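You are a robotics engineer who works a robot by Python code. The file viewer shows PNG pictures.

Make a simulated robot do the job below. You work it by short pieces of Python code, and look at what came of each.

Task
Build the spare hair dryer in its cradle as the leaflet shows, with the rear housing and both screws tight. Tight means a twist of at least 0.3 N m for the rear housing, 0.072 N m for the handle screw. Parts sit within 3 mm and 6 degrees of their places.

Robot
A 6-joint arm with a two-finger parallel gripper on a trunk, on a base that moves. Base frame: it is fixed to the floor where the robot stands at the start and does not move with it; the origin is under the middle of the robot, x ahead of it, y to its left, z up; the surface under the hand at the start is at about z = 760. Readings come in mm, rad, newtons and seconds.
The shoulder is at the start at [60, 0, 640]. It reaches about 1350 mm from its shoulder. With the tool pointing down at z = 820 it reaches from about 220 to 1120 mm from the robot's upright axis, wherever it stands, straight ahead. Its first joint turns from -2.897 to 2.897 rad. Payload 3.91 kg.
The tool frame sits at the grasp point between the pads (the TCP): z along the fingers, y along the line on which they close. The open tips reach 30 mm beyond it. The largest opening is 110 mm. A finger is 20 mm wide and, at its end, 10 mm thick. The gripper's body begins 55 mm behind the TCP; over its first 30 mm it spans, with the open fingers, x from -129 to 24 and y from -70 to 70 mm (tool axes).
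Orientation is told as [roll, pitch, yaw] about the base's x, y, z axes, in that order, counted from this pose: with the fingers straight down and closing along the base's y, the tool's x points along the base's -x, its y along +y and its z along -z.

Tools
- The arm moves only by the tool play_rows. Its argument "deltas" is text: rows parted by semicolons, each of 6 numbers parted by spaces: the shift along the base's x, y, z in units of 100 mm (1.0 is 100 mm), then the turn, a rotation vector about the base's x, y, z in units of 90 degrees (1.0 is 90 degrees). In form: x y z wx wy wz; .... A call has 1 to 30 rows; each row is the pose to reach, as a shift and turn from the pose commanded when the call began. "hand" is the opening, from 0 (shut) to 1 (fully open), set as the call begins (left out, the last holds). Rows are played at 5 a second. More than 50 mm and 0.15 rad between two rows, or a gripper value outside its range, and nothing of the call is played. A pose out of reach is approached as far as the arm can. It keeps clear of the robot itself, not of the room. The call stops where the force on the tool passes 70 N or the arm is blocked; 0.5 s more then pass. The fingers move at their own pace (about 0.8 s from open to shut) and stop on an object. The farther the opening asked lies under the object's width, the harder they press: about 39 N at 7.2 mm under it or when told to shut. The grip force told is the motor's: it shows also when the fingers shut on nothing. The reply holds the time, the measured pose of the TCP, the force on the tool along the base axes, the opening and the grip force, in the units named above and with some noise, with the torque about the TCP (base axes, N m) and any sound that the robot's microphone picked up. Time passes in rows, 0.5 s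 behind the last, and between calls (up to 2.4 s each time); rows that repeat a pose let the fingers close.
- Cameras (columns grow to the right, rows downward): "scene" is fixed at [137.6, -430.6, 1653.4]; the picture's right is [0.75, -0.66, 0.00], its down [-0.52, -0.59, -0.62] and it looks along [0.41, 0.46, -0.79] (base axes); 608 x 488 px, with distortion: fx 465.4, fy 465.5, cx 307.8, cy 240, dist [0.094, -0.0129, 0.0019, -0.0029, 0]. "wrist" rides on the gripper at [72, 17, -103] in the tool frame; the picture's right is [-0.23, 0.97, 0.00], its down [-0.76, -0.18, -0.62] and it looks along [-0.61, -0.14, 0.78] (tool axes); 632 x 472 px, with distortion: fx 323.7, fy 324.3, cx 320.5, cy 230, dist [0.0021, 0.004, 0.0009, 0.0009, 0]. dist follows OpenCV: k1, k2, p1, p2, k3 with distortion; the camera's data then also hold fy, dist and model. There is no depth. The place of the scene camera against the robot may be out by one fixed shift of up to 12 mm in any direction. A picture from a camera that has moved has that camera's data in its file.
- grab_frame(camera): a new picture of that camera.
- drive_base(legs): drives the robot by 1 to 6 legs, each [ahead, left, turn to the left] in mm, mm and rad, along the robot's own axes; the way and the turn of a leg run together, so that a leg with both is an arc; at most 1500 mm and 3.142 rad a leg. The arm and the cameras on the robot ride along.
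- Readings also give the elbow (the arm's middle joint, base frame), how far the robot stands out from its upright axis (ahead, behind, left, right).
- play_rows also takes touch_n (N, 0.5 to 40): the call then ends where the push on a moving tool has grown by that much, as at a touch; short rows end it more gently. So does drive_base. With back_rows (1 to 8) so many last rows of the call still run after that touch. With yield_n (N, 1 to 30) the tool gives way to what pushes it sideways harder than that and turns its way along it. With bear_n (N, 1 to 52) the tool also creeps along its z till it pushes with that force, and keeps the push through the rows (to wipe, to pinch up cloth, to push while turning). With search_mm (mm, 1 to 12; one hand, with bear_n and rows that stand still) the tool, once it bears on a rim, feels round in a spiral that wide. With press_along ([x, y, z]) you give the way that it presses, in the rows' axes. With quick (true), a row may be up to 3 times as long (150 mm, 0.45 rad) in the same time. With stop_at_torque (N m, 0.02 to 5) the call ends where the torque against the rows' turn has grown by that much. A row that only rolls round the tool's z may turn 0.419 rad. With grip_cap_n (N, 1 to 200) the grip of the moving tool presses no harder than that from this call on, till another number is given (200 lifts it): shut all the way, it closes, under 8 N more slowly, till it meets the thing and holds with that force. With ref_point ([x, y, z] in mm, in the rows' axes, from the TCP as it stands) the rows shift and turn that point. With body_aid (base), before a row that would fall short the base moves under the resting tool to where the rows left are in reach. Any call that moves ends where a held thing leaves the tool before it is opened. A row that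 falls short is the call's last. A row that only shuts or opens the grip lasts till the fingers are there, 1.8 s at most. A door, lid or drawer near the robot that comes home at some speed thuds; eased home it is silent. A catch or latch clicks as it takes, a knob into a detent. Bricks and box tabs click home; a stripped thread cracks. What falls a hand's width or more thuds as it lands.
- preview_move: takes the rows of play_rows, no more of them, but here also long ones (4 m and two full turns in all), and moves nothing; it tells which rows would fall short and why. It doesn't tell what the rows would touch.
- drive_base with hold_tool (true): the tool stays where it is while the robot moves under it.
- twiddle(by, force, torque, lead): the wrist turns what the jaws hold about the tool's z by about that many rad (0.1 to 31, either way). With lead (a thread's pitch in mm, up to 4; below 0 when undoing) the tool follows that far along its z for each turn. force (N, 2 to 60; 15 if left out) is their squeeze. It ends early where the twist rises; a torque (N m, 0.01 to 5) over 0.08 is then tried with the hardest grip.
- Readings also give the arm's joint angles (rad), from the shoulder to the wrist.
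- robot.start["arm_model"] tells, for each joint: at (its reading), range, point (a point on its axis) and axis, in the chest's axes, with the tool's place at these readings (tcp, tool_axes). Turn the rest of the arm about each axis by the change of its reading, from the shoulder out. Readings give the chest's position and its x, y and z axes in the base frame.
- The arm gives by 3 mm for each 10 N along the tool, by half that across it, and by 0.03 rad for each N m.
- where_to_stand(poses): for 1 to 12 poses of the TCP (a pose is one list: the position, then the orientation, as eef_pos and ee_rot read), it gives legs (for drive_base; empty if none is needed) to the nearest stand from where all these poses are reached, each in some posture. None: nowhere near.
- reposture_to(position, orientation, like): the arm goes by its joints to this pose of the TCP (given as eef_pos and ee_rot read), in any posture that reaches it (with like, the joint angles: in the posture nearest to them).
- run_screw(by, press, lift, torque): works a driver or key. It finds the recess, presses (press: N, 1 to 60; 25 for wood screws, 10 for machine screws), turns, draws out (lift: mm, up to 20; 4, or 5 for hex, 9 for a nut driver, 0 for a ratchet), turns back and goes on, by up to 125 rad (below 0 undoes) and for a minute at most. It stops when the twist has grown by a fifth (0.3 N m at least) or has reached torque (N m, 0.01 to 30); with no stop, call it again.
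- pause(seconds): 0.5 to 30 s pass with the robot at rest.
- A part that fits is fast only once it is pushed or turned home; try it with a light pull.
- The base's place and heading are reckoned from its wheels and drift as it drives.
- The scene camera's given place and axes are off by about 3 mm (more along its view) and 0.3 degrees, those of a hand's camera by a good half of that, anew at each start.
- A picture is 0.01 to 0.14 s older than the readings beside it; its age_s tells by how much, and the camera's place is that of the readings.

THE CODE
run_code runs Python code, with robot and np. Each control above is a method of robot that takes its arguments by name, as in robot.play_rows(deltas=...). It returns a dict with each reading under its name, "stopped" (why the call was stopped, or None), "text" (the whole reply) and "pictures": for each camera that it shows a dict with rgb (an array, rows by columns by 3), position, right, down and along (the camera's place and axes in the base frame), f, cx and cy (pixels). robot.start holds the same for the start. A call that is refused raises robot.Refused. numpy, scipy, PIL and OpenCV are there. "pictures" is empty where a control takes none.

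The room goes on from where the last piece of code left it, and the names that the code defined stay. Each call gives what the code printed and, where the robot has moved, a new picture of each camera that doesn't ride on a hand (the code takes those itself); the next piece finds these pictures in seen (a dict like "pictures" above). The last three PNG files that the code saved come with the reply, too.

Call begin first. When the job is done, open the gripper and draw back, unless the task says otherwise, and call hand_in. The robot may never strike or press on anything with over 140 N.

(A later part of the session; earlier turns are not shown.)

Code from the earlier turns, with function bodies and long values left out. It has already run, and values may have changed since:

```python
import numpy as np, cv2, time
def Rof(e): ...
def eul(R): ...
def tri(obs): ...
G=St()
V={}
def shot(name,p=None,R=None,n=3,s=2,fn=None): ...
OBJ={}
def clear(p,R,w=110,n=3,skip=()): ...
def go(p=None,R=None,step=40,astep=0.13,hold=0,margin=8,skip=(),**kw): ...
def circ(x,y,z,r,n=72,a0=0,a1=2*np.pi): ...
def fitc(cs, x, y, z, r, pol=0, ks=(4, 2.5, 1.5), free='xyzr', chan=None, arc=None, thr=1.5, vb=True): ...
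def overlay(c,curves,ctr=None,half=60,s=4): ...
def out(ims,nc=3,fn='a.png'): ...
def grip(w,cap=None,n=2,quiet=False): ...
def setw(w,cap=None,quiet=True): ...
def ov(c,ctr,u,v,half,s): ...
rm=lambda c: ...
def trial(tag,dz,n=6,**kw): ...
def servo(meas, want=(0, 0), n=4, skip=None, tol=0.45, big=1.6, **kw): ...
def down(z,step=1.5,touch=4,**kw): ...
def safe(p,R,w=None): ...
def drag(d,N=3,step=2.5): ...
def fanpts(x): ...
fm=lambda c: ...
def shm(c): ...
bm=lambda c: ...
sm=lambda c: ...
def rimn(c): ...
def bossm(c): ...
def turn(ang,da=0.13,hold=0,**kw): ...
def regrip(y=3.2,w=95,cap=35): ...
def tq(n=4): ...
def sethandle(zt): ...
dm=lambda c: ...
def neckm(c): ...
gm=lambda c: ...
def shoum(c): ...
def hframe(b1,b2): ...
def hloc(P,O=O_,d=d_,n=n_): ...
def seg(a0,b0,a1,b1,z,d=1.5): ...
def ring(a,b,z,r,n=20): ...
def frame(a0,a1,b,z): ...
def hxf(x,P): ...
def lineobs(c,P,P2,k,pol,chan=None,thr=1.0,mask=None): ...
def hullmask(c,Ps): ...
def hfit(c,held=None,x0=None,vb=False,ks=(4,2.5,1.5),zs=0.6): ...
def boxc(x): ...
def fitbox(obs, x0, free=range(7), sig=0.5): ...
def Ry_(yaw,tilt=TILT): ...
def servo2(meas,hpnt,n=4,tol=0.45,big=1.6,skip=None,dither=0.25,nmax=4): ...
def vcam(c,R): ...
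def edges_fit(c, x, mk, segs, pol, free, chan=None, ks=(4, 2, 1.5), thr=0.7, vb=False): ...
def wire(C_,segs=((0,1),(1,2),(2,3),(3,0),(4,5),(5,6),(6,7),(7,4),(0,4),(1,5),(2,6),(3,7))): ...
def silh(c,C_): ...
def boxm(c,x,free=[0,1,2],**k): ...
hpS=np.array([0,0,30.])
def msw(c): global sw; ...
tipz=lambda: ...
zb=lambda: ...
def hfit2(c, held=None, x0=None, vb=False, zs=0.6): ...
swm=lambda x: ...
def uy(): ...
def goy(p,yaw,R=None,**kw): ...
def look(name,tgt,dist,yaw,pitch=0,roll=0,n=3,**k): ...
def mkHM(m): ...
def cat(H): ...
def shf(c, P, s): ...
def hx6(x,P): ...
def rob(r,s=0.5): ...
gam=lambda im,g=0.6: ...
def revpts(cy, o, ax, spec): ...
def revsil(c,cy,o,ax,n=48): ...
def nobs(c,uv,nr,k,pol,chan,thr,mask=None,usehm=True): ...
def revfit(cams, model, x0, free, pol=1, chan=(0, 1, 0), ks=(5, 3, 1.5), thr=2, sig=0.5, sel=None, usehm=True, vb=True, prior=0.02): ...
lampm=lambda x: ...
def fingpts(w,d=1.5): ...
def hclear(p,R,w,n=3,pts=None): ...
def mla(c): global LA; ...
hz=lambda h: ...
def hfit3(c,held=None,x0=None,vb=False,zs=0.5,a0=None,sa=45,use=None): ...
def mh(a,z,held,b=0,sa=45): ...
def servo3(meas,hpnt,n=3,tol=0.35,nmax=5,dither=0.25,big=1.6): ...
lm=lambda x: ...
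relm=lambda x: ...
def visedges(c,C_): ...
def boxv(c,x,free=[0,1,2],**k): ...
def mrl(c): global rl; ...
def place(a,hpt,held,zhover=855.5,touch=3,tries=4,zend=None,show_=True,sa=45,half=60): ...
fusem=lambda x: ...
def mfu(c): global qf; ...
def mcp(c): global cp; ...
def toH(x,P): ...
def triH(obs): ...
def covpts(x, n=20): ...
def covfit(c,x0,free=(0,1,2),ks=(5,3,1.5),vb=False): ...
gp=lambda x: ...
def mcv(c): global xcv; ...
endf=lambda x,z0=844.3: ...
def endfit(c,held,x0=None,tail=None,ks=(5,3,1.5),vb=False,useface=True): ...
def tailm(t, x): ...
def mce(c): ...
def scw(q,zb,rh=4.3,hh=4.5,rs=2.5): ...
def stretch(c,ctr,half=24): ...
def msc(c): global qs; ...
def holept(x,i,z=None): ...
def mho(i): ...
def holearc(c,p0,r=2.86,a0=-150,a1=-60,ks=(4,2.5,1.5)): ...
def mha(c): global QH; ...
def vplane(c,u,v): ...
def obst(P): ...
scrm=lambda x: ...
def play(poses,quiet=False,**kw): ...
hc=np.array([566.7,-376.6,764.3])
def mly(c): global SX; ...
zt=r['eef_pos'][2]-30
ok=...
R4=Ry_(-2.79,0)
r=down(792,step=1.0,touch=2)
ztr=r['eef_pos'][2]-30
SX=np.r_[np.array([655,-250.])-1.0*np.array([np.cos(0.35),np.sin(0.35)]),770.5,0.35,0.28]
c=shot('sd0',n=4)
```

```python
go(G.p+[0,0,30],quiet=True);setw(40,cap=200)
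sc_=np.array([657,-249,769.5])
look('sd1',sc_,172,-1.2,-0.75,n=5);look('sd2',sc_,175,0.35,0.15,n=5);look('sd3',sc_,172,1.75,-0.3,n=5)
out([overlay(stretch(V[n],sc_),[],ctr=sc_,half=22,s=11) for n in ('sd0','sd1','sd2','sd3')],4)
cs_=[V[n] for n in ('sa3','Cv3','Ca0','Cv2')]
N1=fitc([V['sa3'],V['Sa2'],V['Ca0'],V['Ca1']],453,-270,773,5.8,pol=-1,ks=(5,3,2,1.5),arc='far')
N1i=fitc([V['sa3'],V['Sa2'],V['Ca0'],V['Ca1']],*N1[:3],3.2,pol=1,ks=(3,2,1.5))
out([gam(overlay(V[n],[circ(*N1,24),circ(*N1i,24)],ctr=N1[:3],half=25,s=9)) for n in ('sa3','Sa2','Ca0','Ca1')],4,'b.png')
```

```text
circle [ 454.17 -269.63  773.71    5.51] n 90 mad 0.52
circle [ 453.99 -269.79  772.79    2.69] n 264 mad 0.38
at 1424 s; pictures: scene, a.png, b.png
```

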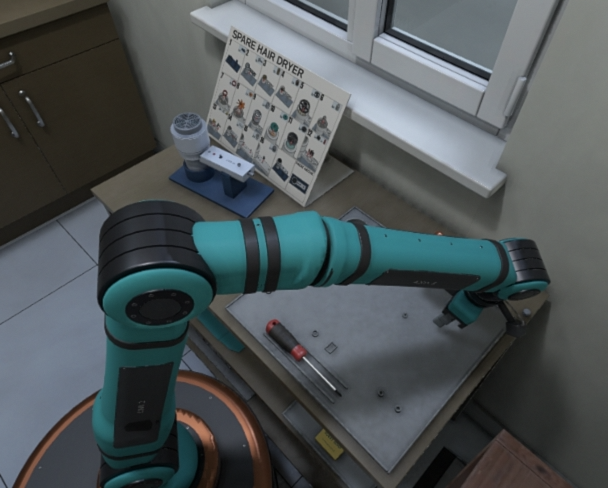

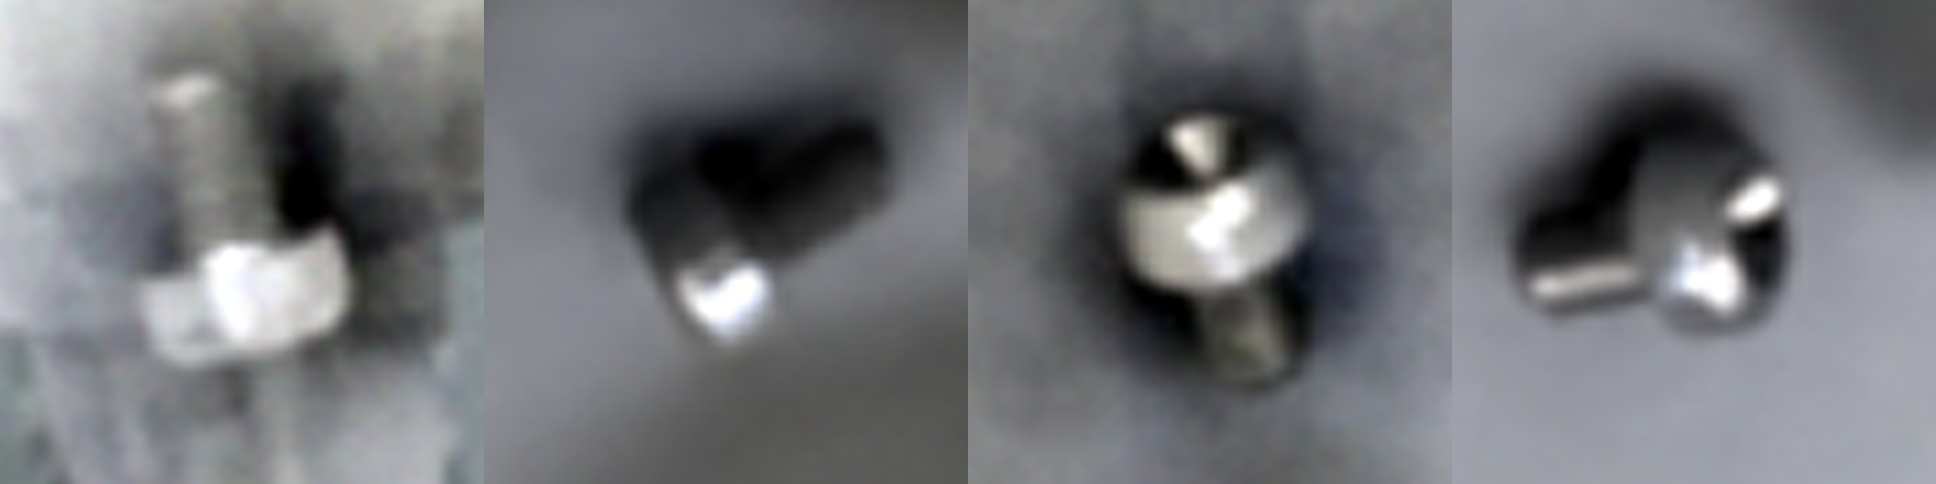

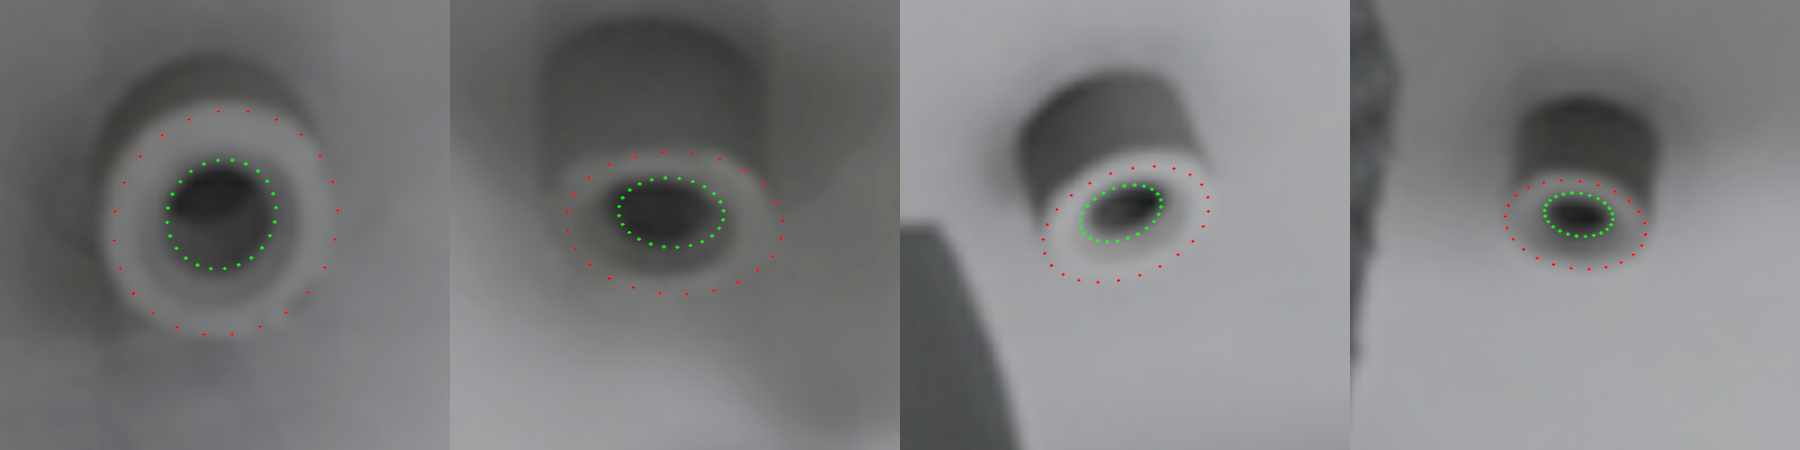

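```python
ns=('sd0','sd1','sd2','sd3')
Ph,r1=tri([ov(V[n],sc_,u,v,22,11) for n,(u,v) in zip(ns,[(255,345),(186,270),(238,152),(308,235)])]);Pp,r2=tri([ov(V[n],sc_,u,v,22,11) for n,(u,v) in zip(ns,[(205,80),(395,165),(282,365),(68,255)])]);print(Ph,r1,Pp,r2)
e=Pp-Ph;SX=np.r_[Ph,np.arctan2(e[1],e[0]),np.arctan2(-e[2],np.hypot(*e[:2]))];print(SX,np.linalg.norm(e))
cs_=[V[n] for n in ns]
SX2=revfit(cs_,scrm,SX,range(5),pol=0,chan=(.3,.4,.3),ks=(2,1.5),thr=1.5)
ims=[]
for c in cs_:
    X_=SX.copy();X_[4]=0.26;cy,o,ax=scrm(X_);sp,_=revsil(c,cy,o,ax);ims.append(overlay(stretch(c,sc_),[c['rp'],revpts(cy,o,ax,sp)],ctr=sc_,half=22,s=11))
out(ims,4)
```

```text
[ 653.44 -249.8   770.58] [array([-0.4, -1.6]), array([-1.6,  0.5]), array([-0.4,  1.4]), array([1.1, 0.2])] [ 664.   -246.64  767.08] [array([ 0.3, -1.3]), array([-0.5, -0.3]), array([-0.7,  1.5]), array([2.3, 0.5])]
[ 653.44 -249.8   770.58    0.29    0.31] 11.565284760676997
rev [ 653.56 -249.74  770.45    0.33    0.28] n [35, 36, 32, 34] mad 0.30
at 1424 s; pictures: a.png
```

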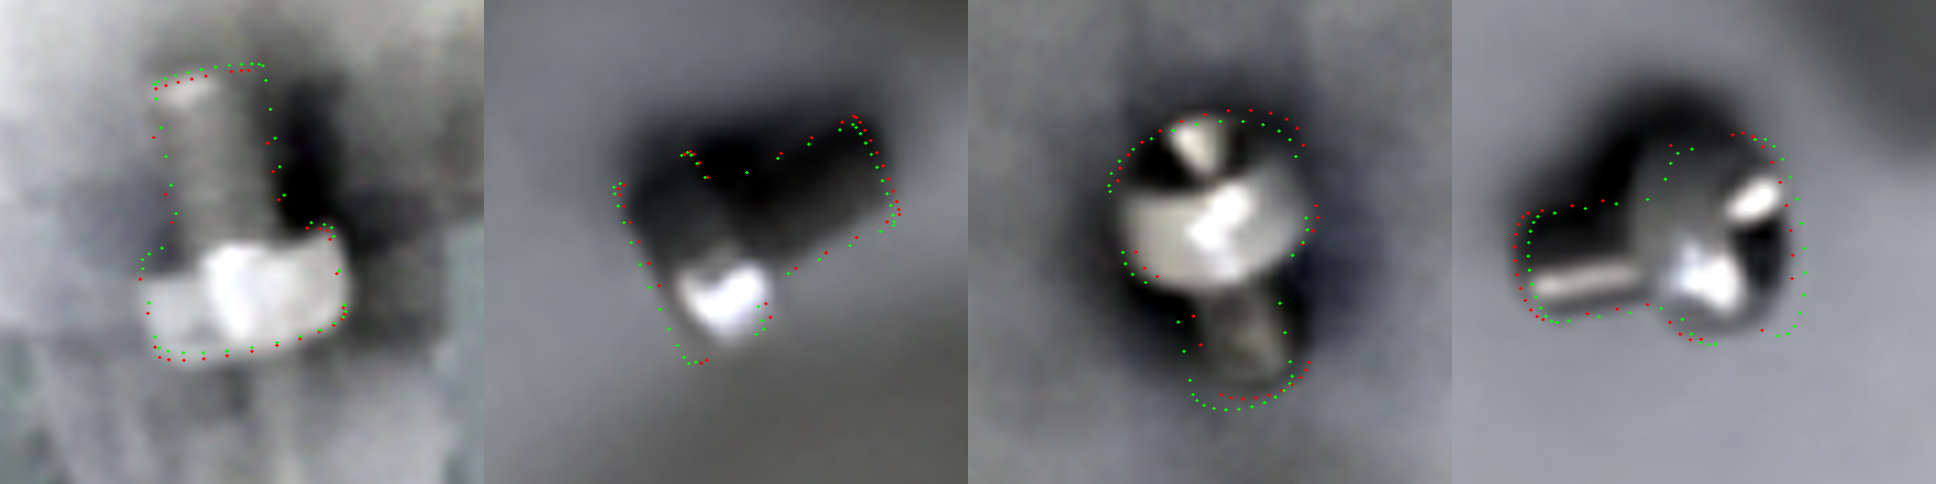

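```python
SX=np.array([653.5,-249.75,770.5,0.32,0.28]);cy,o,ax=scrm(SX);hm_=o+ax*1.85
T1=0.87;R5=Ry_(SX[3],T1);hgp=np.array([10-2.7,0,30-2.9])
p5=hm_-R5@hgp;print(p5,'corner',p5+R5@[10,0,30],clear(p5,R5,20,5))
T2=np.pi/2-SX[4]-T1
for y in (0.3,0.9,1.5,-0.3):
    R6=Ry_(y,-T2);p6=np.array([454,-269.8,778.8])-R6@hgp;print(y,clear(p6,R6,14,4,skip=(('fing','n1'),('fing','table'))))
print(robot.where_to_stand(poses=[list(map(float,np.r_[p5,eul(R5)]))])['text'][:400])
```

```text
[ 639.99 -254.23  793.04] corner [ 655.64 -249.04  766.06] [(3.1, 'fing', 'table'), (18.7, 'cam', 'table'), (32.8, 'cam', 'n1'), (38.3, 'cam', 'n2'), (44.2, 'body', 'table')]
0.3 [(16.0, 'fing', 'n2'), (23.2, 'orange', 'table'), (47.3, 'orange', 'peg'), (71.6, 'body', 'table')]
0.9 [(9.5, 'orange', 'peg'), (21.4, 'fing', 'n2'), (23.2, 'orange', 'table'), (71.6, 'body', 'table')]
1.5 [(23.2, 'orange', 'table'), (29.5, 'fing', 'n2'), (49.4, 'orange', 'sd2'), (66.9, 'orange', 'sd1')]
-0.3 [(13.8, 'fing', 'n2'), (23.2, 'orange', 'table'), (71.6, 'body', 'table'), (76.2, 'body', 'n2')]
legs: []
at 1424 s; pictures: scene
```

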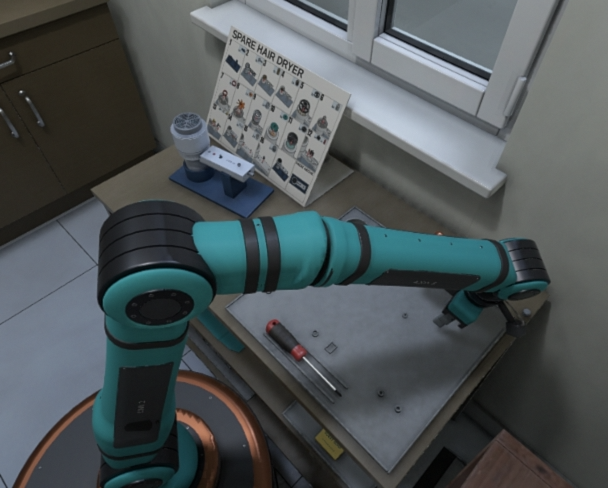

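```python
go(G.p+[0,0,50],quiet=True)
go([640,-250,880],Ry_(0.32,0.2),quiet=True)
go(p5+[0,0,60],R5,quiet=True)
setw(20)
ims=[]
for h in (30,12):
    c=shot('se%d'%h,p5+[0,0,h],R5,n=5)
    x1=revfit([c],scrm,SX,[0,1],pol=0,chan=(.3,.4,.3),ks=(3,2,1.5),thr=1.5)
    cy,o,ax=scrm(SX);sp,_=revsil(c,cy,o,ax);print(c['tp']-c['cp'],c['P']-c['cp'])
    ims.append(overlay(stretch(c,hm_),[c['rp'],revpts(cy,o,ax,sp)],ctr=hm_,half=30,s=10))
out(ims,2)
```

```text
rev [ 651.95 -250.96  770.5     0.32    0.28] n [19] mad 0.14
[ 1.28 -0.43 -0.33] [ 0.64 -0.   -1.63]
rev [ 652.16 -250.11  770.5     0.32    0.28] n [23] mad 0.19
[-0.15  0.39 -0.56] [-0.6   0.36 -2.35]
at 1433 s; pictures: scene, a.png
```

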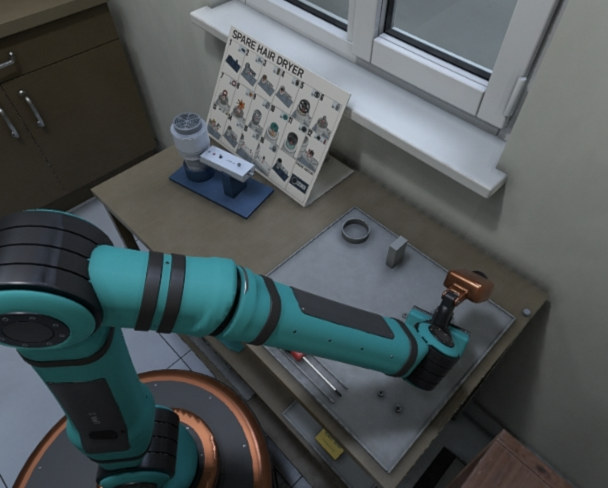

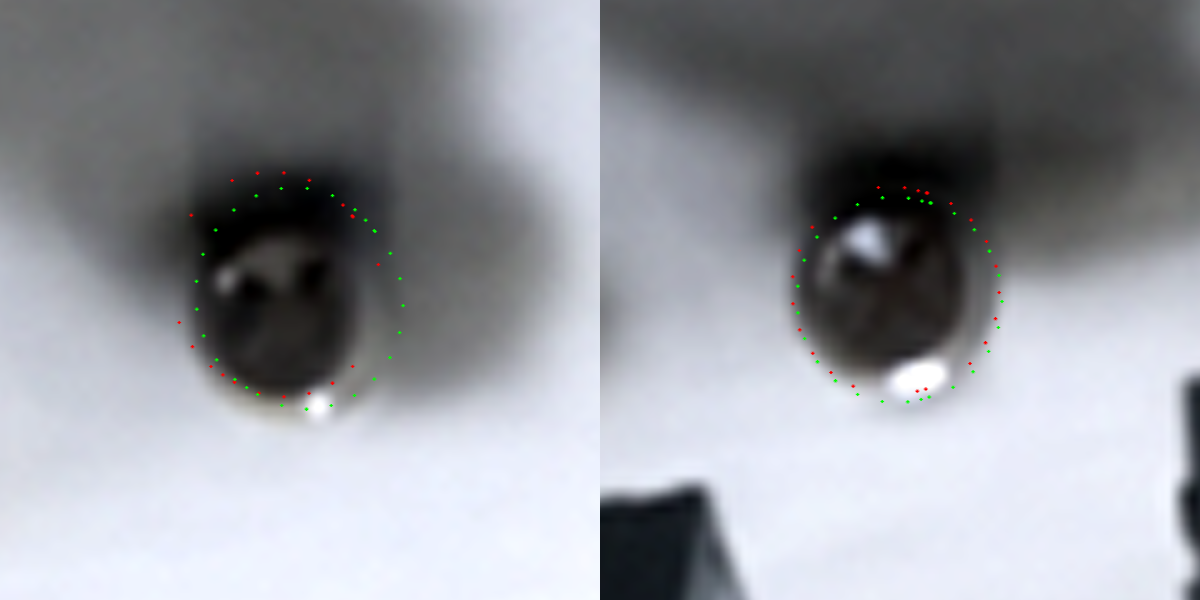

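```python
G.pend=0
r=down(p5[2]-3,step=1.2,touch=2)
cor=np.array(r['eef_pos'])+Rof(r['ee_rot'])@[10,0,30];print('corner',cor)
zc=r['eef_pos'][2];G.p[2]=zc+0.7
go(G.p,hold=1,quiet=True)
ud=np.array([np.cos(SX[3]),np.sin(SX[3]),0]);vd=np.array([-ud[1],ud[0],0])
def lat(c):
    m=lambda t:scrm(np.r_[SX[:3]+vd*t[0]+[0,0,t[1]],SX[3:]]);t=revfit([c],m,[0,0],[0,1],pol=0,chan=(.3,.4,.3),ks=(2.5,1.5),thr=1.5,vb=False);return hm_+vd*t[0]+[0,0,t[1]]
for i in range(5):
    c=shot('se2',n=5);h=lat(c);b0=c['R'].T@(h-c['P']);b1=Rof(c['te']).T@(hm_-c['tp']);print('head in tool: picture',b0,'readings',b1,'height',round(c['tp'][2]-zc,1))
    eu=(c['R']@((b0+b1)/2-hgp))@ud
    if abs(b0[1])<0.5 and abs(eu)<0.8 and c['tp'][2]-zc<1.1: break
    go(G.p+vd*b0[1]*0.7+ud*eu*0.6+[0,0,(0.6-(c['tp'][2]-zc))*0.5],hold=1,quiet=True)
out([overlay(stretch(c,hm_),[c['rp']],ctr=hm_,half=35,s=10)],1)
```

```text
t1436 p [641.0, -254.2, 793.2] e [0.006, -0.872, 0.318] F [-1.3, 0.0, 2.3] T [-0.02, -0.04, 0.01] w 19.9 gf 0.0 | stopped in row 13: TOUCH
corner [ 656.65 -248.86  766.25]
head in tool: picture [ 6.83 -0.38 26.02] readings [ 8.09  0.16 26.45] height 0.0
at 1436 s; pictures: scene, a.png
```

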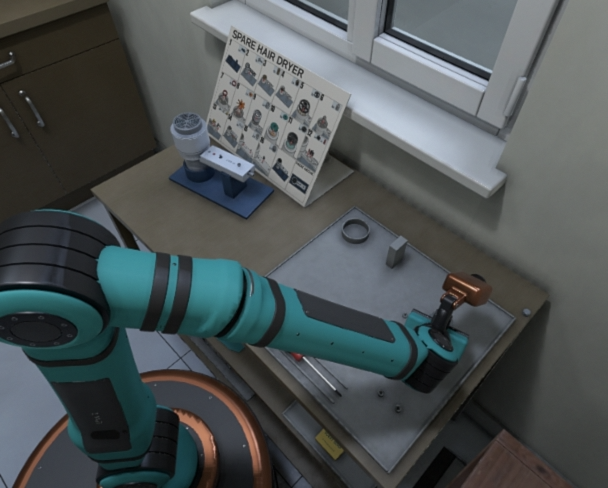

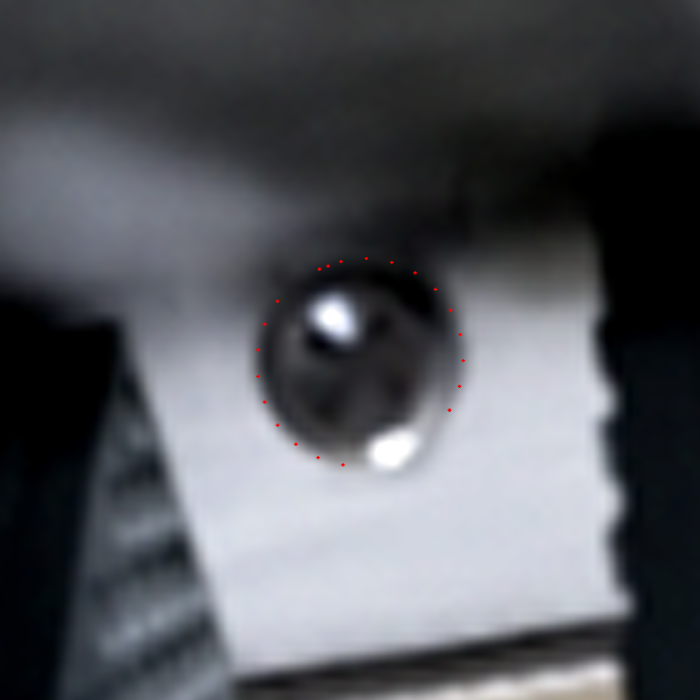

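```python
r=setw(0,cap=25,quiet=False); r=grip(0,n=3)
c1=shot('se3',n=4)
go(G.p+[0,0,8],step=2,hold=1)
c=shot('se4',n=4)
hh=np.array([7.3,0,26.3])
out([overlay(stretch(x_,x_['P']+x_['R']@hh),[],ctr=x_['P']+x_['R']@hh,half=30,s=10) for x_ in (c1,c)],2)
```

```text
t1437 p [641.0, -254.4, 792.7] e [0.005, -0.873, 0.318] F [0.4, -0.7, 2.4] T [-0.04, -0.05, 0.0] w 8.0 gf 25.3 | mean force: [-0.11, -0.47, 1.73]
 t1438 p [641.0, -254.4, 792.7] e [0.005, -0.873, 0.318] F [-0.3, -0.8, 1.0] T [-0.01, -0.04, -0.06] w 8.0 gf 25.8 | mean force: [0.06, -0.27, 1.67]
 t1439 p [640.1, -251.7, 801.6] e [0.007, -0.87, 0.317] F [0.5, -0.1, 0.9] T [-0.02, 0.0, 0.03] w 8.0 gf 25.1 |
at 1439 s; pictures: scene, a.png
```

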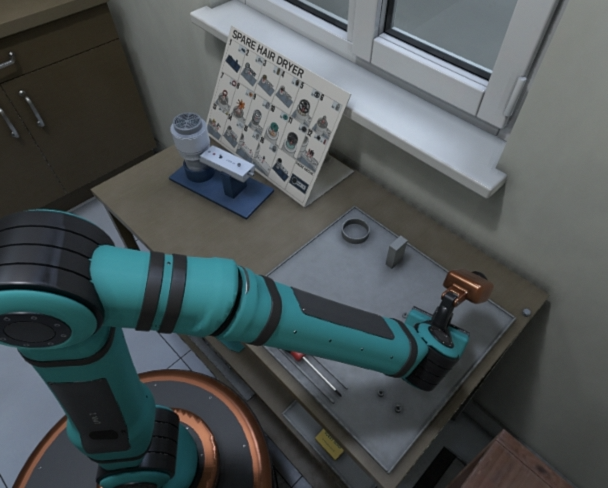

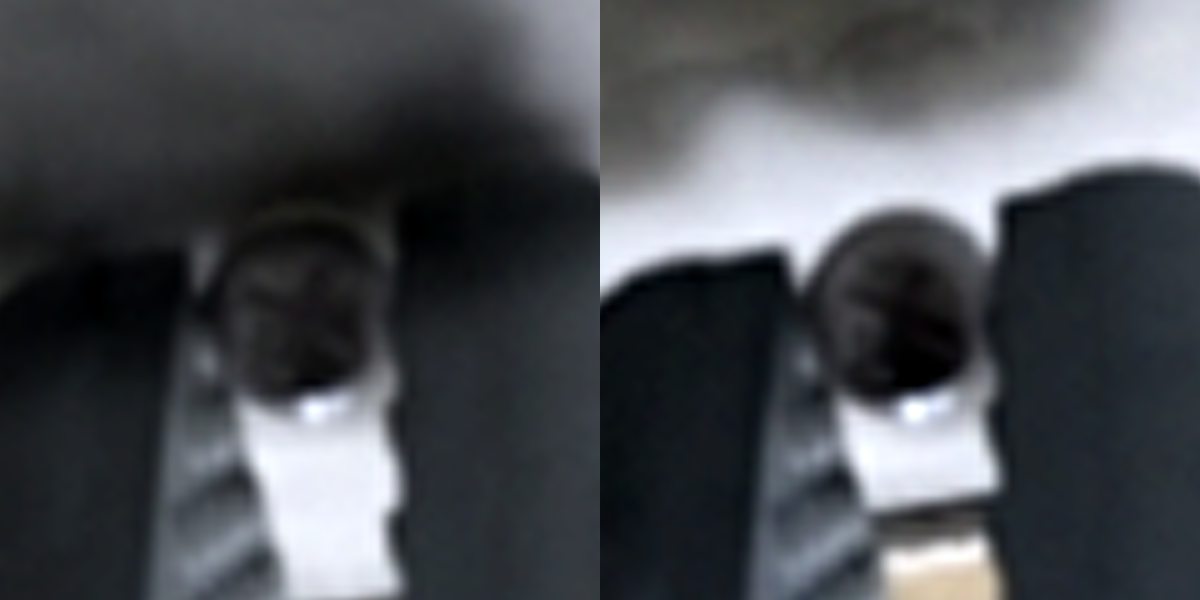

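```python
sax=c['R'].T@ax;print('axis in tool',sax);hh=np.array([7.0,0.1,26.2]);htp=hh+sax*9.4
R6=Ry_(0.3,-np.arctan2(-sax[0],sax[2]));print(R6@sax)
NP=np.array([454.0,-269.8,773.7])
go(G.p+[0,0,90],quiet=True)
go([520,-250,880],Ry_(0.3,0.1),quiet=True)
go(NP+[0,0,60]-R6@htp,R6,quiet=True)
c=shot('sf0',NP+[0,-14,14]-R6@htp,R6,n=4)
q=fitc([c],*NP,5.85,pol=0,free='xy',ks=(4,2.5,1.5),thr=1.0)
out([overlay(stretch(c,NP,40),[circ(*q,30),circ(*q[:3],2.8,20),circ(*(c['P']+c['R']@hh),4.35,24)],ctr=NP,half=50,s=7)],1)
```

```text
axis in tool [-0.41 -0.    0.91]
[ 0. -0. -1.]
circle [ 455.08 -271.14  773.7     5.85] n 13 mad 0.67
at 1445 s; pictures: scene, a.png
```

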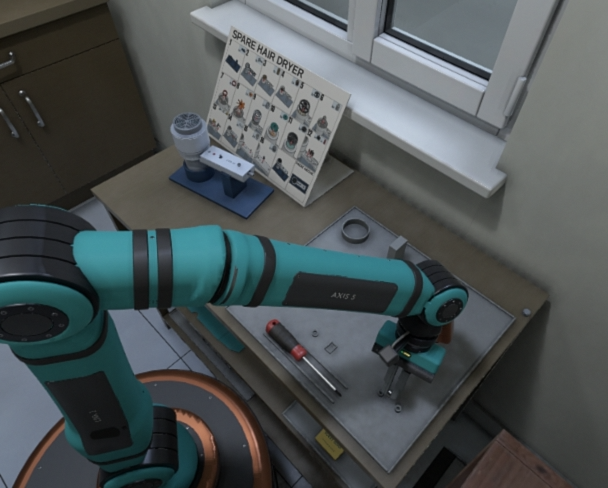

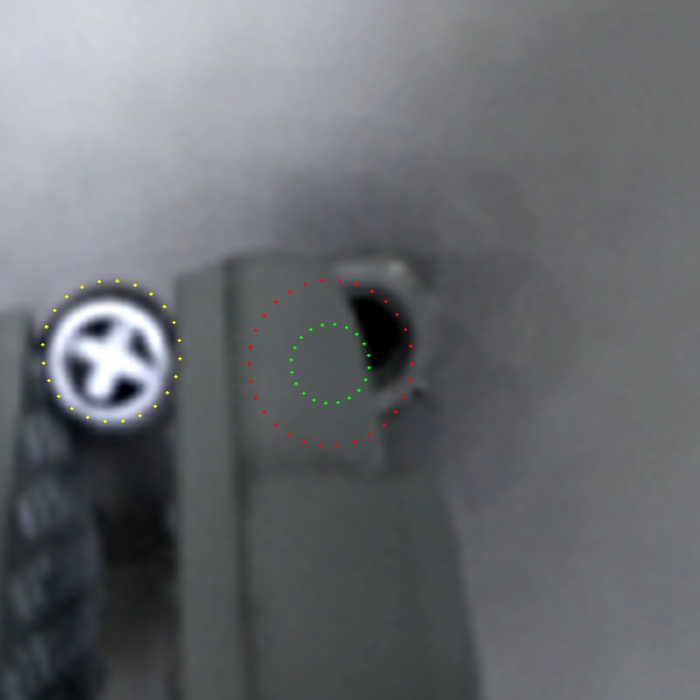

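```python
c0=V['sa3'];a1=fitc([c0],454,-269.8,773.7,5.9,pol=-1,free='xy');a2=fitc([c0],456.5,-310,773.7,5.9,pol=-1,free='xy',ks=(6,3,1.5));dn=(a1-a2)[:3];print(dn)
Q2=np.r_[NP-dn,3.0]
def mne(c):
    global Q2
    Q2=fitc([c],*Q2[:2],772.8,2.8,pol=1,free='xy',ks=(5,2.5,1.5),vb=False);return np.r_[Q2[:2],773.7]+dn
go(NP+[0,0,5]-R6@htp,step=5,hold=1,quiet=True,skip=(('fing','n1'),))
c,d=servo3(mne,htp,n=3)
out([overlay(stretch(c,NP,60),[circ(*Q2,20),circ(*(np.r_[Q2[:2],773.7]+dn),5.9,30),circ(*(c['P']+c['R']@hh),4.35,24)],ctr=NP+[0,-20,0],half=70,s=7)],1)
```

```text
circle [ 454.12 -270.    773.7     5.9 ] n 72 mad 0.49
circle [ 456.71 -310.01  773.7     5.9 ] n 72 mad 0.26
[-2.6  40.01  0.  ]
  servo [-1.08  0.95 -4.2 ] [-0.18  0.05 -5.39] [ 0.19 -0.4  -5.05]
at 1447 s; pictures: scene, a.png
```

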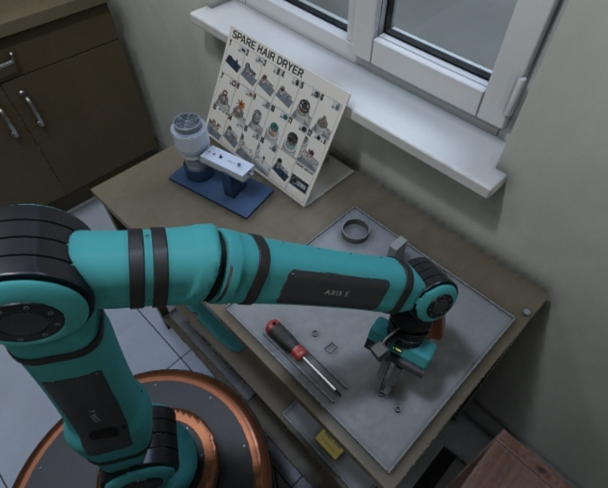

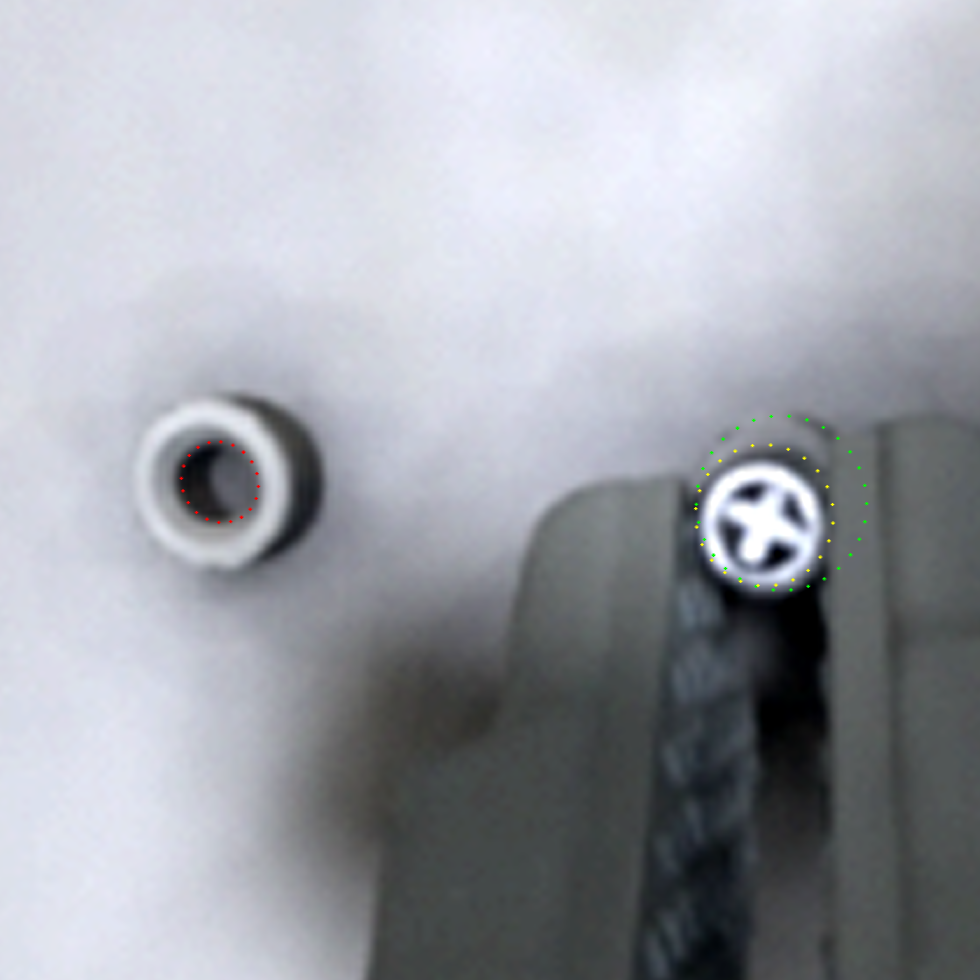

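```python
r=down(G.p[2]-(hz(htp)-766),step=1.0,touch=2.5,margin=None)
c=shot('sf1',n=4);d=mne(c)-(c['P']+c['R']@htp);print('tip z',(np.array(r['eef_pos'])+Rof(r['ee_rot'])@htp)[2],d)
out([overlay(stretch(c,NP,30),[circ(*(np.r_[Q2[:2],773.7]+dn),5.9,30)],ctr=NP,half=30,s=10)],1)
```

```text
t1450 p [470.2, -262.5, 801.9] e [-0.002, 0.423, 0.303] F [0.3, -0.9, 0.0] T [0.01, -0.01, 0.0] w 8.0 gf 25.5 | stopped in row 10: TOUCH
tip z 771.4827118013399 [ 0.   -0.68  1.92]
at 1450 s; pictures: scene, a.png
```

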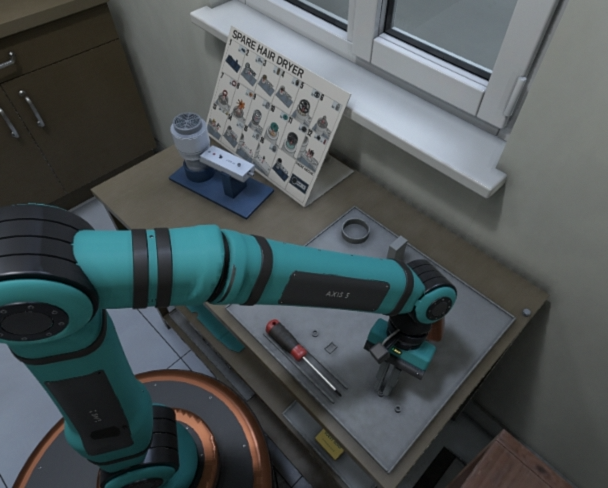

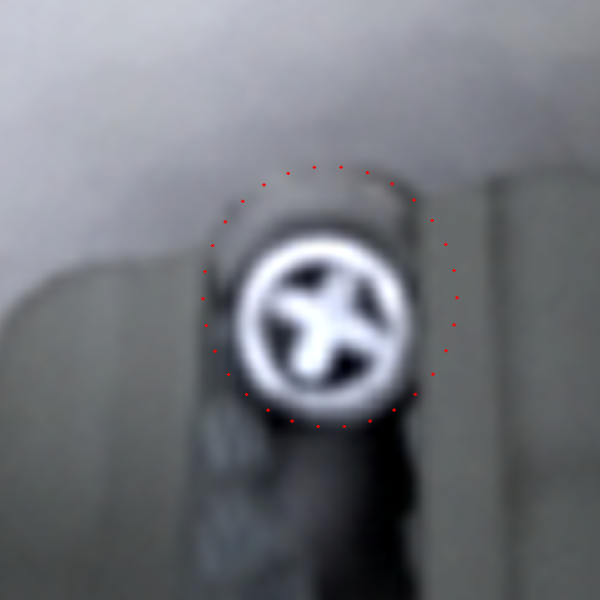

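```python
G.pend=np.array([-0.2,-0.7,0])
r=down(G.p[2]-4,step=0.8,touch=3,margin=None)
c=shot('sf1',n=4);d=mne(c)-(c['P']+c['R']@htp);zt_=(np.array(r['eef_pos'])+Rof(r['ee_rot'])@htp)[2];print('tip z',zt_,d)
if np.linalg.norm(d[:2])<0.8:
    setw(16,cap=7,quiet=False)
    go(G.p+[0,0,25],step=4,hold=1,margin=None,quiet=True)
    setw(24,cap=200)
    go(G.p+[0,0,30],Ry_(0.3,0),quiet=True)
    c=look('sf2',NP,170,0.3,-0.6,n=4)
out([overlay(stretch(c,NP,30),[],ctr=NP,half=30,s=10)],1)
```

```text
t1451 p [469.0, -264.5, 802.0] e [-0.002, 0.423, 0.303] F [0.2, -0.9, 0.0] T [-0.01, 0.01, 0.01] w 8.0 gf 25.3 | stopped in row 5: TOUCH
tip z 771.5827118013399 [0.26 0.54 2.65]
 t1452 p [469.1, -264.5, 801.7] e [0.0, 0.423, 0.303] F [-1.0, -1.1, -0.3] T [0.0, 0.04, 0.05] w 16.0 gf 0.1 | mean force: [-0.03, 0.02, 0.19]
at 1457 s; pictures: scene, a.png
```

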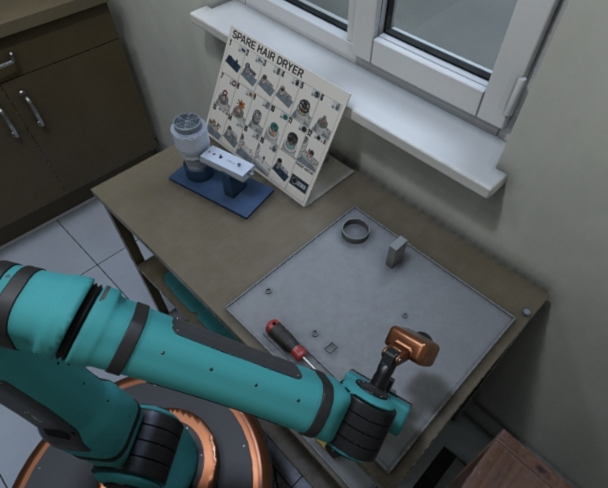

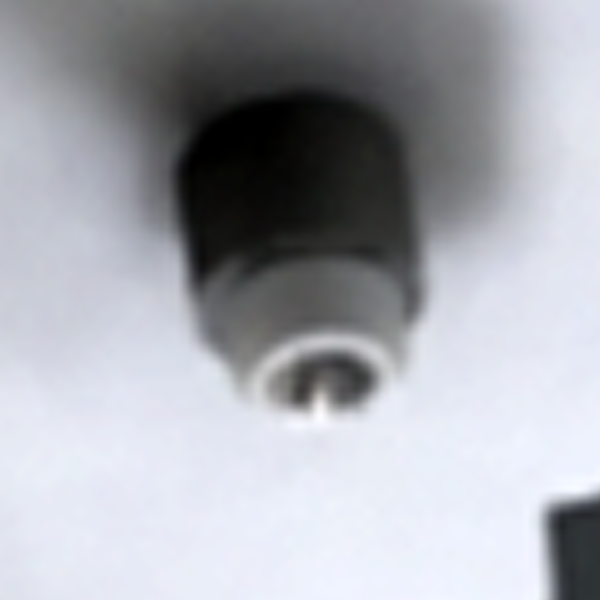

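```python
hq=np.array([-5.5,0,30.]);R7=Ry_(0.1,0);OBJ.pop('n1')
go(G.p+[0,0,40],quiet=True)
go(np.r_[NP[:2],800]-R7@hq,R7,quiet=True)
setw(20)
go(np.r_[NP[:2],784]-R7@hq,hold=1,quiet=True)
qs=np.r_[NP[:2],777.4,2.83]
c,d=servo3(msc,hq,n=3)
im0=overlay(stretch(c,qs[:3]),[circ(*qs,20)],half=30,s=10)
r=down(G.p[2]-(hz(hq)-762),step=2,touch=2)
ztray=r['eef_pos'][2]-30;print('tray z',ztray)
G.p[2]=ztray+30
go(G.p+[0,0,8.4],step=3,hold=2,quiet=True)
qs[2]=ztray+11.7
for i in range(7):
    c=shot('sg0',n=4);msc(c);b0=c['R'].T@(np.r_[qs[:2],ztray]-c['P']);zr=c['tp'][2]-30-ztray;print('foot in tool',b0,'read height %.1f'%zr)
    if abs(b0[1])<0.5 and abs(b0[0]+5.5)<0.9 and 7.9<=zr<=8.7: break
    if i<6: go(G.p+G.R@[(b0[0]+5.5)*0.6,b0[1]*0.6,0]+[0,0,(8.3-zr)*0.5],hold=1,quiet=True)
out([im0,overlay(stretch(c,qs[:3]),[circ(*qs,20)],half=30,s=10)],2)
```

```text
servo [  2.06  -0.92 -10.85] [ -0.72   0.3  -10.83] [ -0.68   0.33 -11.11] [ -0.65   0.31 -10.91] [ -0.62   0.2  -10.91]
 t1466 p [449.5, -270.5, 796.5] e [0.0, 0.005, 0.102] F [-0.1, -0.4, 0.4] T [-0.05, 0.0, 0.01] w 19.8 gf 0.0 | stopped in row 12: TOUCH
tray z 766.5
foot in tool [-5.18  0.75 39.03] read height 8.6
foot in tool [-6.    1.58 39.35] read height 9.5
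foot in tool [-4.84  0.86 37.7 ] read height 7.8
foot in tool [-3.64 -0.02 37.57] read height 6.6
foot in tool [-4.54 -0.75 38.25] read height 8.8
foot in tool [-5.68 -0.28 38.12] read height 8.2
at 1470 s; pictures: scene, a.png
```

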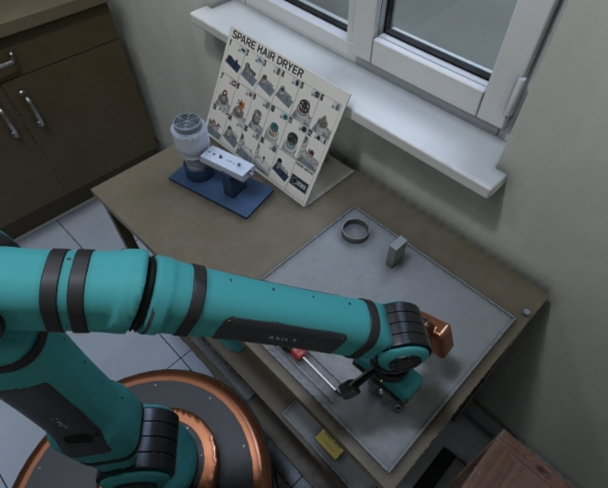

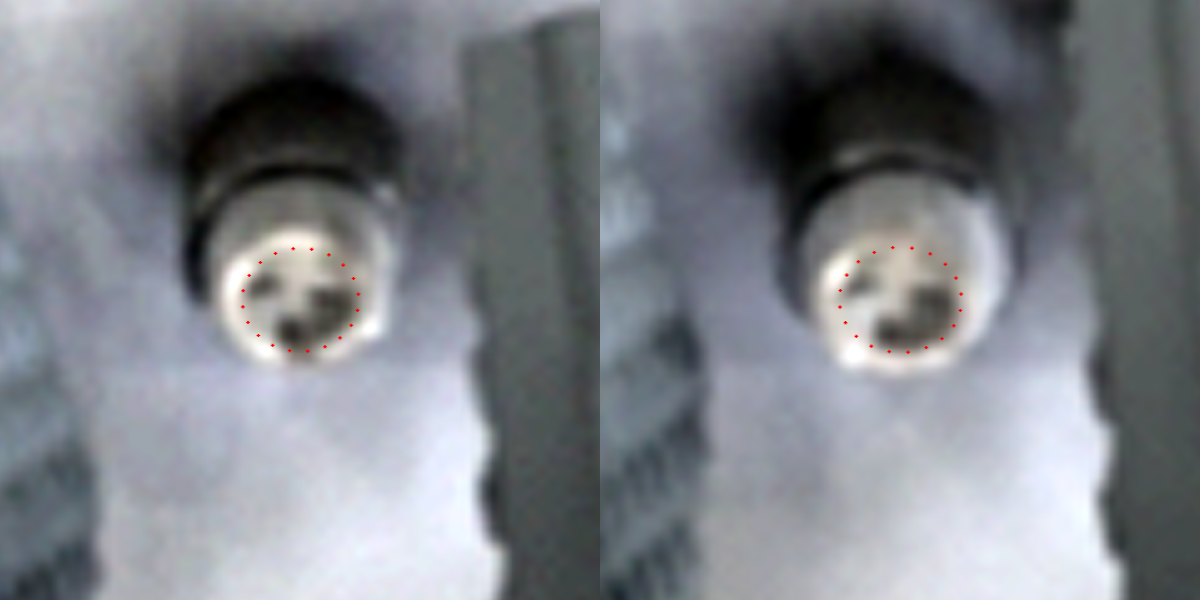

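```python
r=setw(0,cap=30,quiet=False); r=grip(0,n=3)
if 7<r['grip_width']<9:
    r=go(G.p+[0,0,12],step=1.5,touch_n=4)
    if not r['stopped']: go(G.p+[0,0,30],step=8,hold=1)
c=shot('sg1',n=5);v=vcam(c,G.R);hsb=np.array([-5.7,0,38.0]);b=G.R@hsb
out([overlay(stretch(v,b),[circ(*b[:2],b[2]+11.7,2.83,20),circ(*b,1.8,16)],half=30,s=10),overlay(stretch(v,b),[],ctr=b+[0,0,11.7],half=30,s=10)],2)
```

```text
t1471 p [448.6, -269.0, 804.5] e [0.0, 0.007, 0.103] F [-1.0, -0.4, 0.8] T [-0.02, -0.01, 0.0] w 11.7 gf 24.8 | mean force: [0.03, -0.16, 0.14]
 t1472 p [448.6, -269.0, 804.5] e [0.0, 0.007, 0.103] F [-0.7, 0.1, 0.6] T [0.01, 0.0, 0.03] w 11.7 gf 25.0 | mean force: [-0.35, 0.08, 0.63]
at 1472 s; pictures: scene, a.png
```

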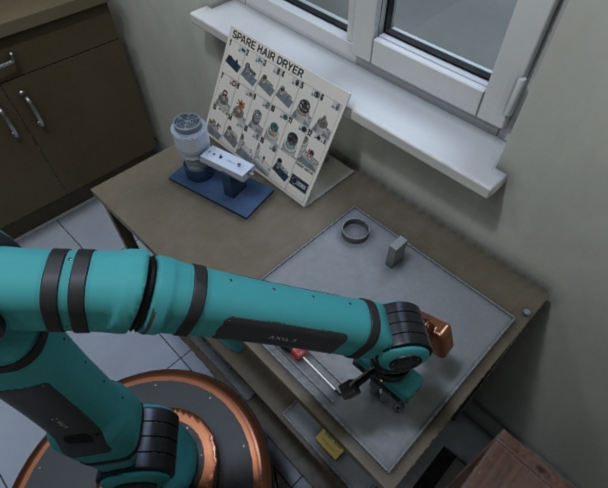

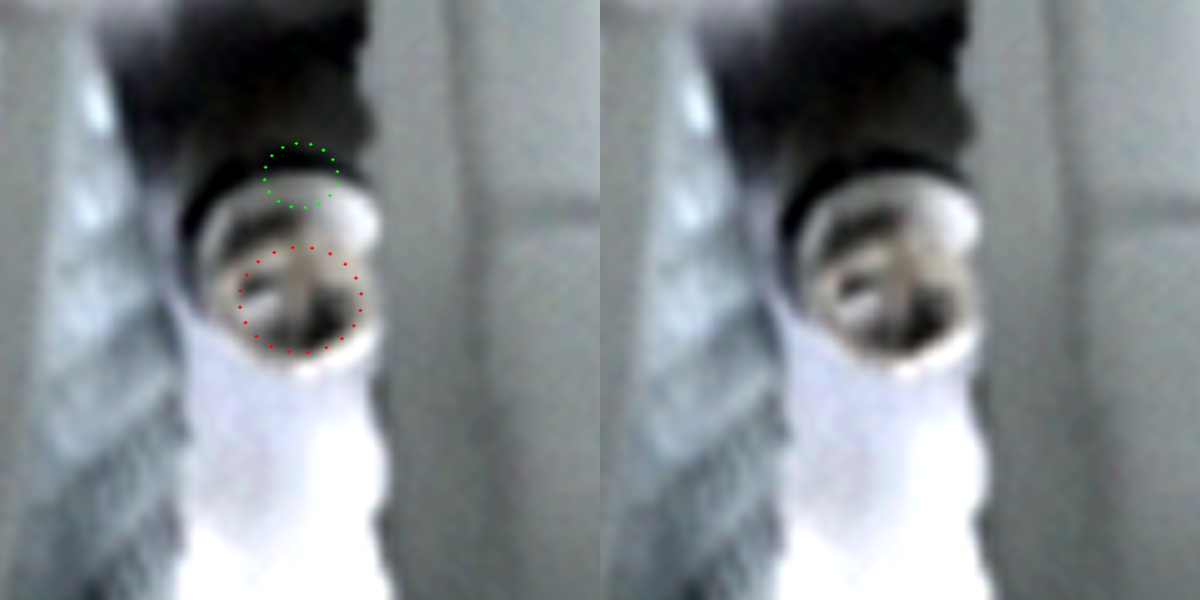

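```python
setw(16,cap=200)
go(G.p+[0,0,2.2],step=1.2,hold=1)
c=shot('sg0',n=4);msc(c);b0=c['R'].T@(np.r_[qs[:2],ztray]-c['P']);print(b0)
if abs(b0[1])>0.5: go(G.p+G.R@[0,b0[1]*0.8,0],hold=1)
r=grip(10.4,cap=7,n=6)
G.pend=0
r=down(G.p[2]-4,step=0.6,touch=1.8)
print('tips above tray',r['eef_pos'][2]-30-ztray)
```

```text
t1473 p [448.3, -269.4, 806.3] e [0.003, -0.002, 0.103] F [0.5, 0.0, -0.8] T [0.01, 0.03, 0.02] w 15.6 gf 0.1 | 
[-5.37 -0.82 39.73]
 t1474 p [449.1, -271.2, 806.6] e [0.003, -0.002, 0.103] F [1.1, 0.0, 0.8] T [-0.01, 0.02, 0.03] w 15.6 gf 0.1 | 
 t1476 p [449.3, -271.0, 806.6] e [0.003, 0.0, 0.103] F [-0.3, 0.1, 0.4] T [0.02, -0.03, -0.03] w 11.8 gf 0.0 | mean force: [0.04, 0.0, -0.13]
 t1478 p [447.1, -269.7, 803.8] e [0.001, -0.002, 0.104] F [0.1, 0.8, -0.5] T [0.06, 0.02, 0.03] w 11.9 gf 16.9 | 
tips above tray 7.2999999999999545
at 1478 s; pictures: scene
```

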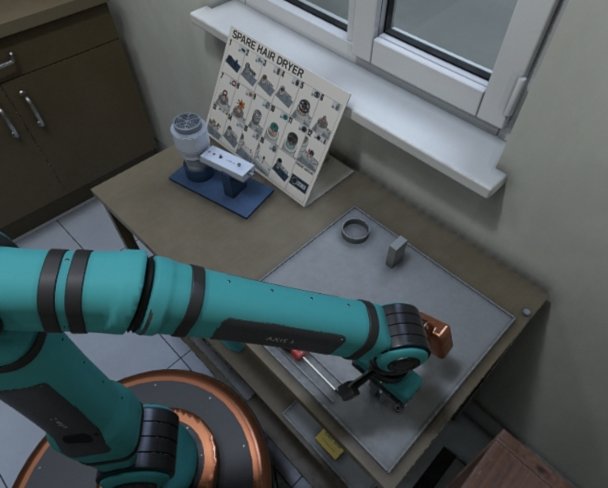

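```python
setw(16,cap=200)
go(np.r_[G.p[:2],ztray+30+11.0],step=1.5,hold=1,quiet=True)
for i in range(4):
    c=shot('sg0',n=4);msc(c);b0=c['R'].T@(np.r_[qs[:2],ztray]-c['P']);zr=c['tp'][2]-30-ztray;print(b0,zr)
    if abs(b0[1])<0.45 and abs(b0[0]+5.5)<1.0 and zr>10: break
    go(G.p+G.R@[(b0[0]+5.5)*0.6,b0[1]*0.7,0]+[0,0,(11-zr)*0.5],hold=1,quiet=True)
for i in range(3):
    r=grip(10.0,n=4)
    if r['grip_width']<10.5: break
if r['grip_width']<10.6 and r['gripper_force']<3:
    G.pend=0
    r=down(G.p[2]-4.5,step=0.6,touch=1.8)
    print('tips above tray',r['eef_pos'][2]-30-ztray)
```

```text
[-7.42  0.96 41.19] 11.700000000000045
[-5.01 -0.45 39.25] 9.899999999999977
[-5.73 -0.74 41.21] 12.100000000000023
[-5.8   0.03 40.1 ] 10.299999999999955
 t1482 p [447.8, -270.9, 808.4] e [0.005, 0.0, 0.104] F [0.9, -0.1, 0.6] T [-0.04, -0.02, 0.03] w 9.5 gf 0.0 | mean force: [0.09, -0.2, -0.01]
 t1484 p [447.8, -270.3, 804.9] e [0.005, 0.0, 0.104] F [-0.3, 0.6, 0.2] T [-0.04, -0.01, -0.01] w 9.5 gf 0.1 | stopped in row 7: TOUCH
tips above tray 8.399999999999977
at 1484 s; pictures: scene
```

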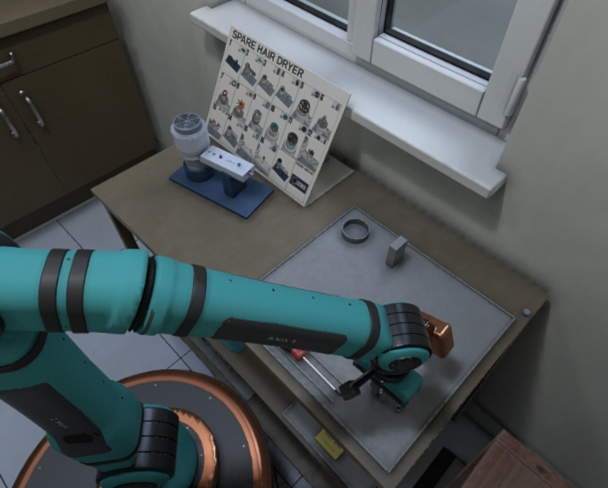

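```python
r=setw(0,cap=30,quiet=False); r=grip(0,n=3)
if 6.5<r['grip_width']<9:
    r=go(G.p+[0,0,12],step=1.5,touch_n=5)
    if not r['stopped']: go(G.p+[0,0,30],step=8,hold=1)
c=shot('sg1',n=5);v=vcam(c,G.R);hsb=np.array([-5.7,0,37.8]);b=G.R@hsb
out([overlay(stretch(v,b),[circ(*b[:2],b[2]+11.7,2.83,20),circ(*b,1.8,16)],half=30,s=10),overlay(stretch(v,b),[],ctr=b+[0,0,11.7],half=30,s=10)],2)
```

```text
t1485 p [447.5, -270.6, 804.9] e [0.006, 0.0, 0.104] F [-0.2, 0.5, 0.1] T [-0.01, 0.02, 0.01] w 7.6 gf 29.9 | mean force: [0.05, 0.56, 0.52]
 t1486 p [447.5, -270.6, 804.9] e [0.006, 0.001, 0.104] F [-0.5, -0.1, 1.0] T [0.0, 0.01, 0.02] w 7.6 gf 29.7 | mean force: [-0.32, 0.03, 0.38]
 t1488 p [448.7, -269.6, 817.3] e [0.005, 0.0, 0.104] F [0.2, -0.4, 0.2] T [0.01, 0.04, -0.01] w 7.6 gf 29.5 | 
 t1489 p [447.4, -269.3, 847.8] e [0.005, 0.0, 0.104] F [0.6, 0.9, -0.4] T [-0.02, 0.0, -0.03] w 7.6 gf 28.9 |
at 1489 s; pictures: scene, a.png
```

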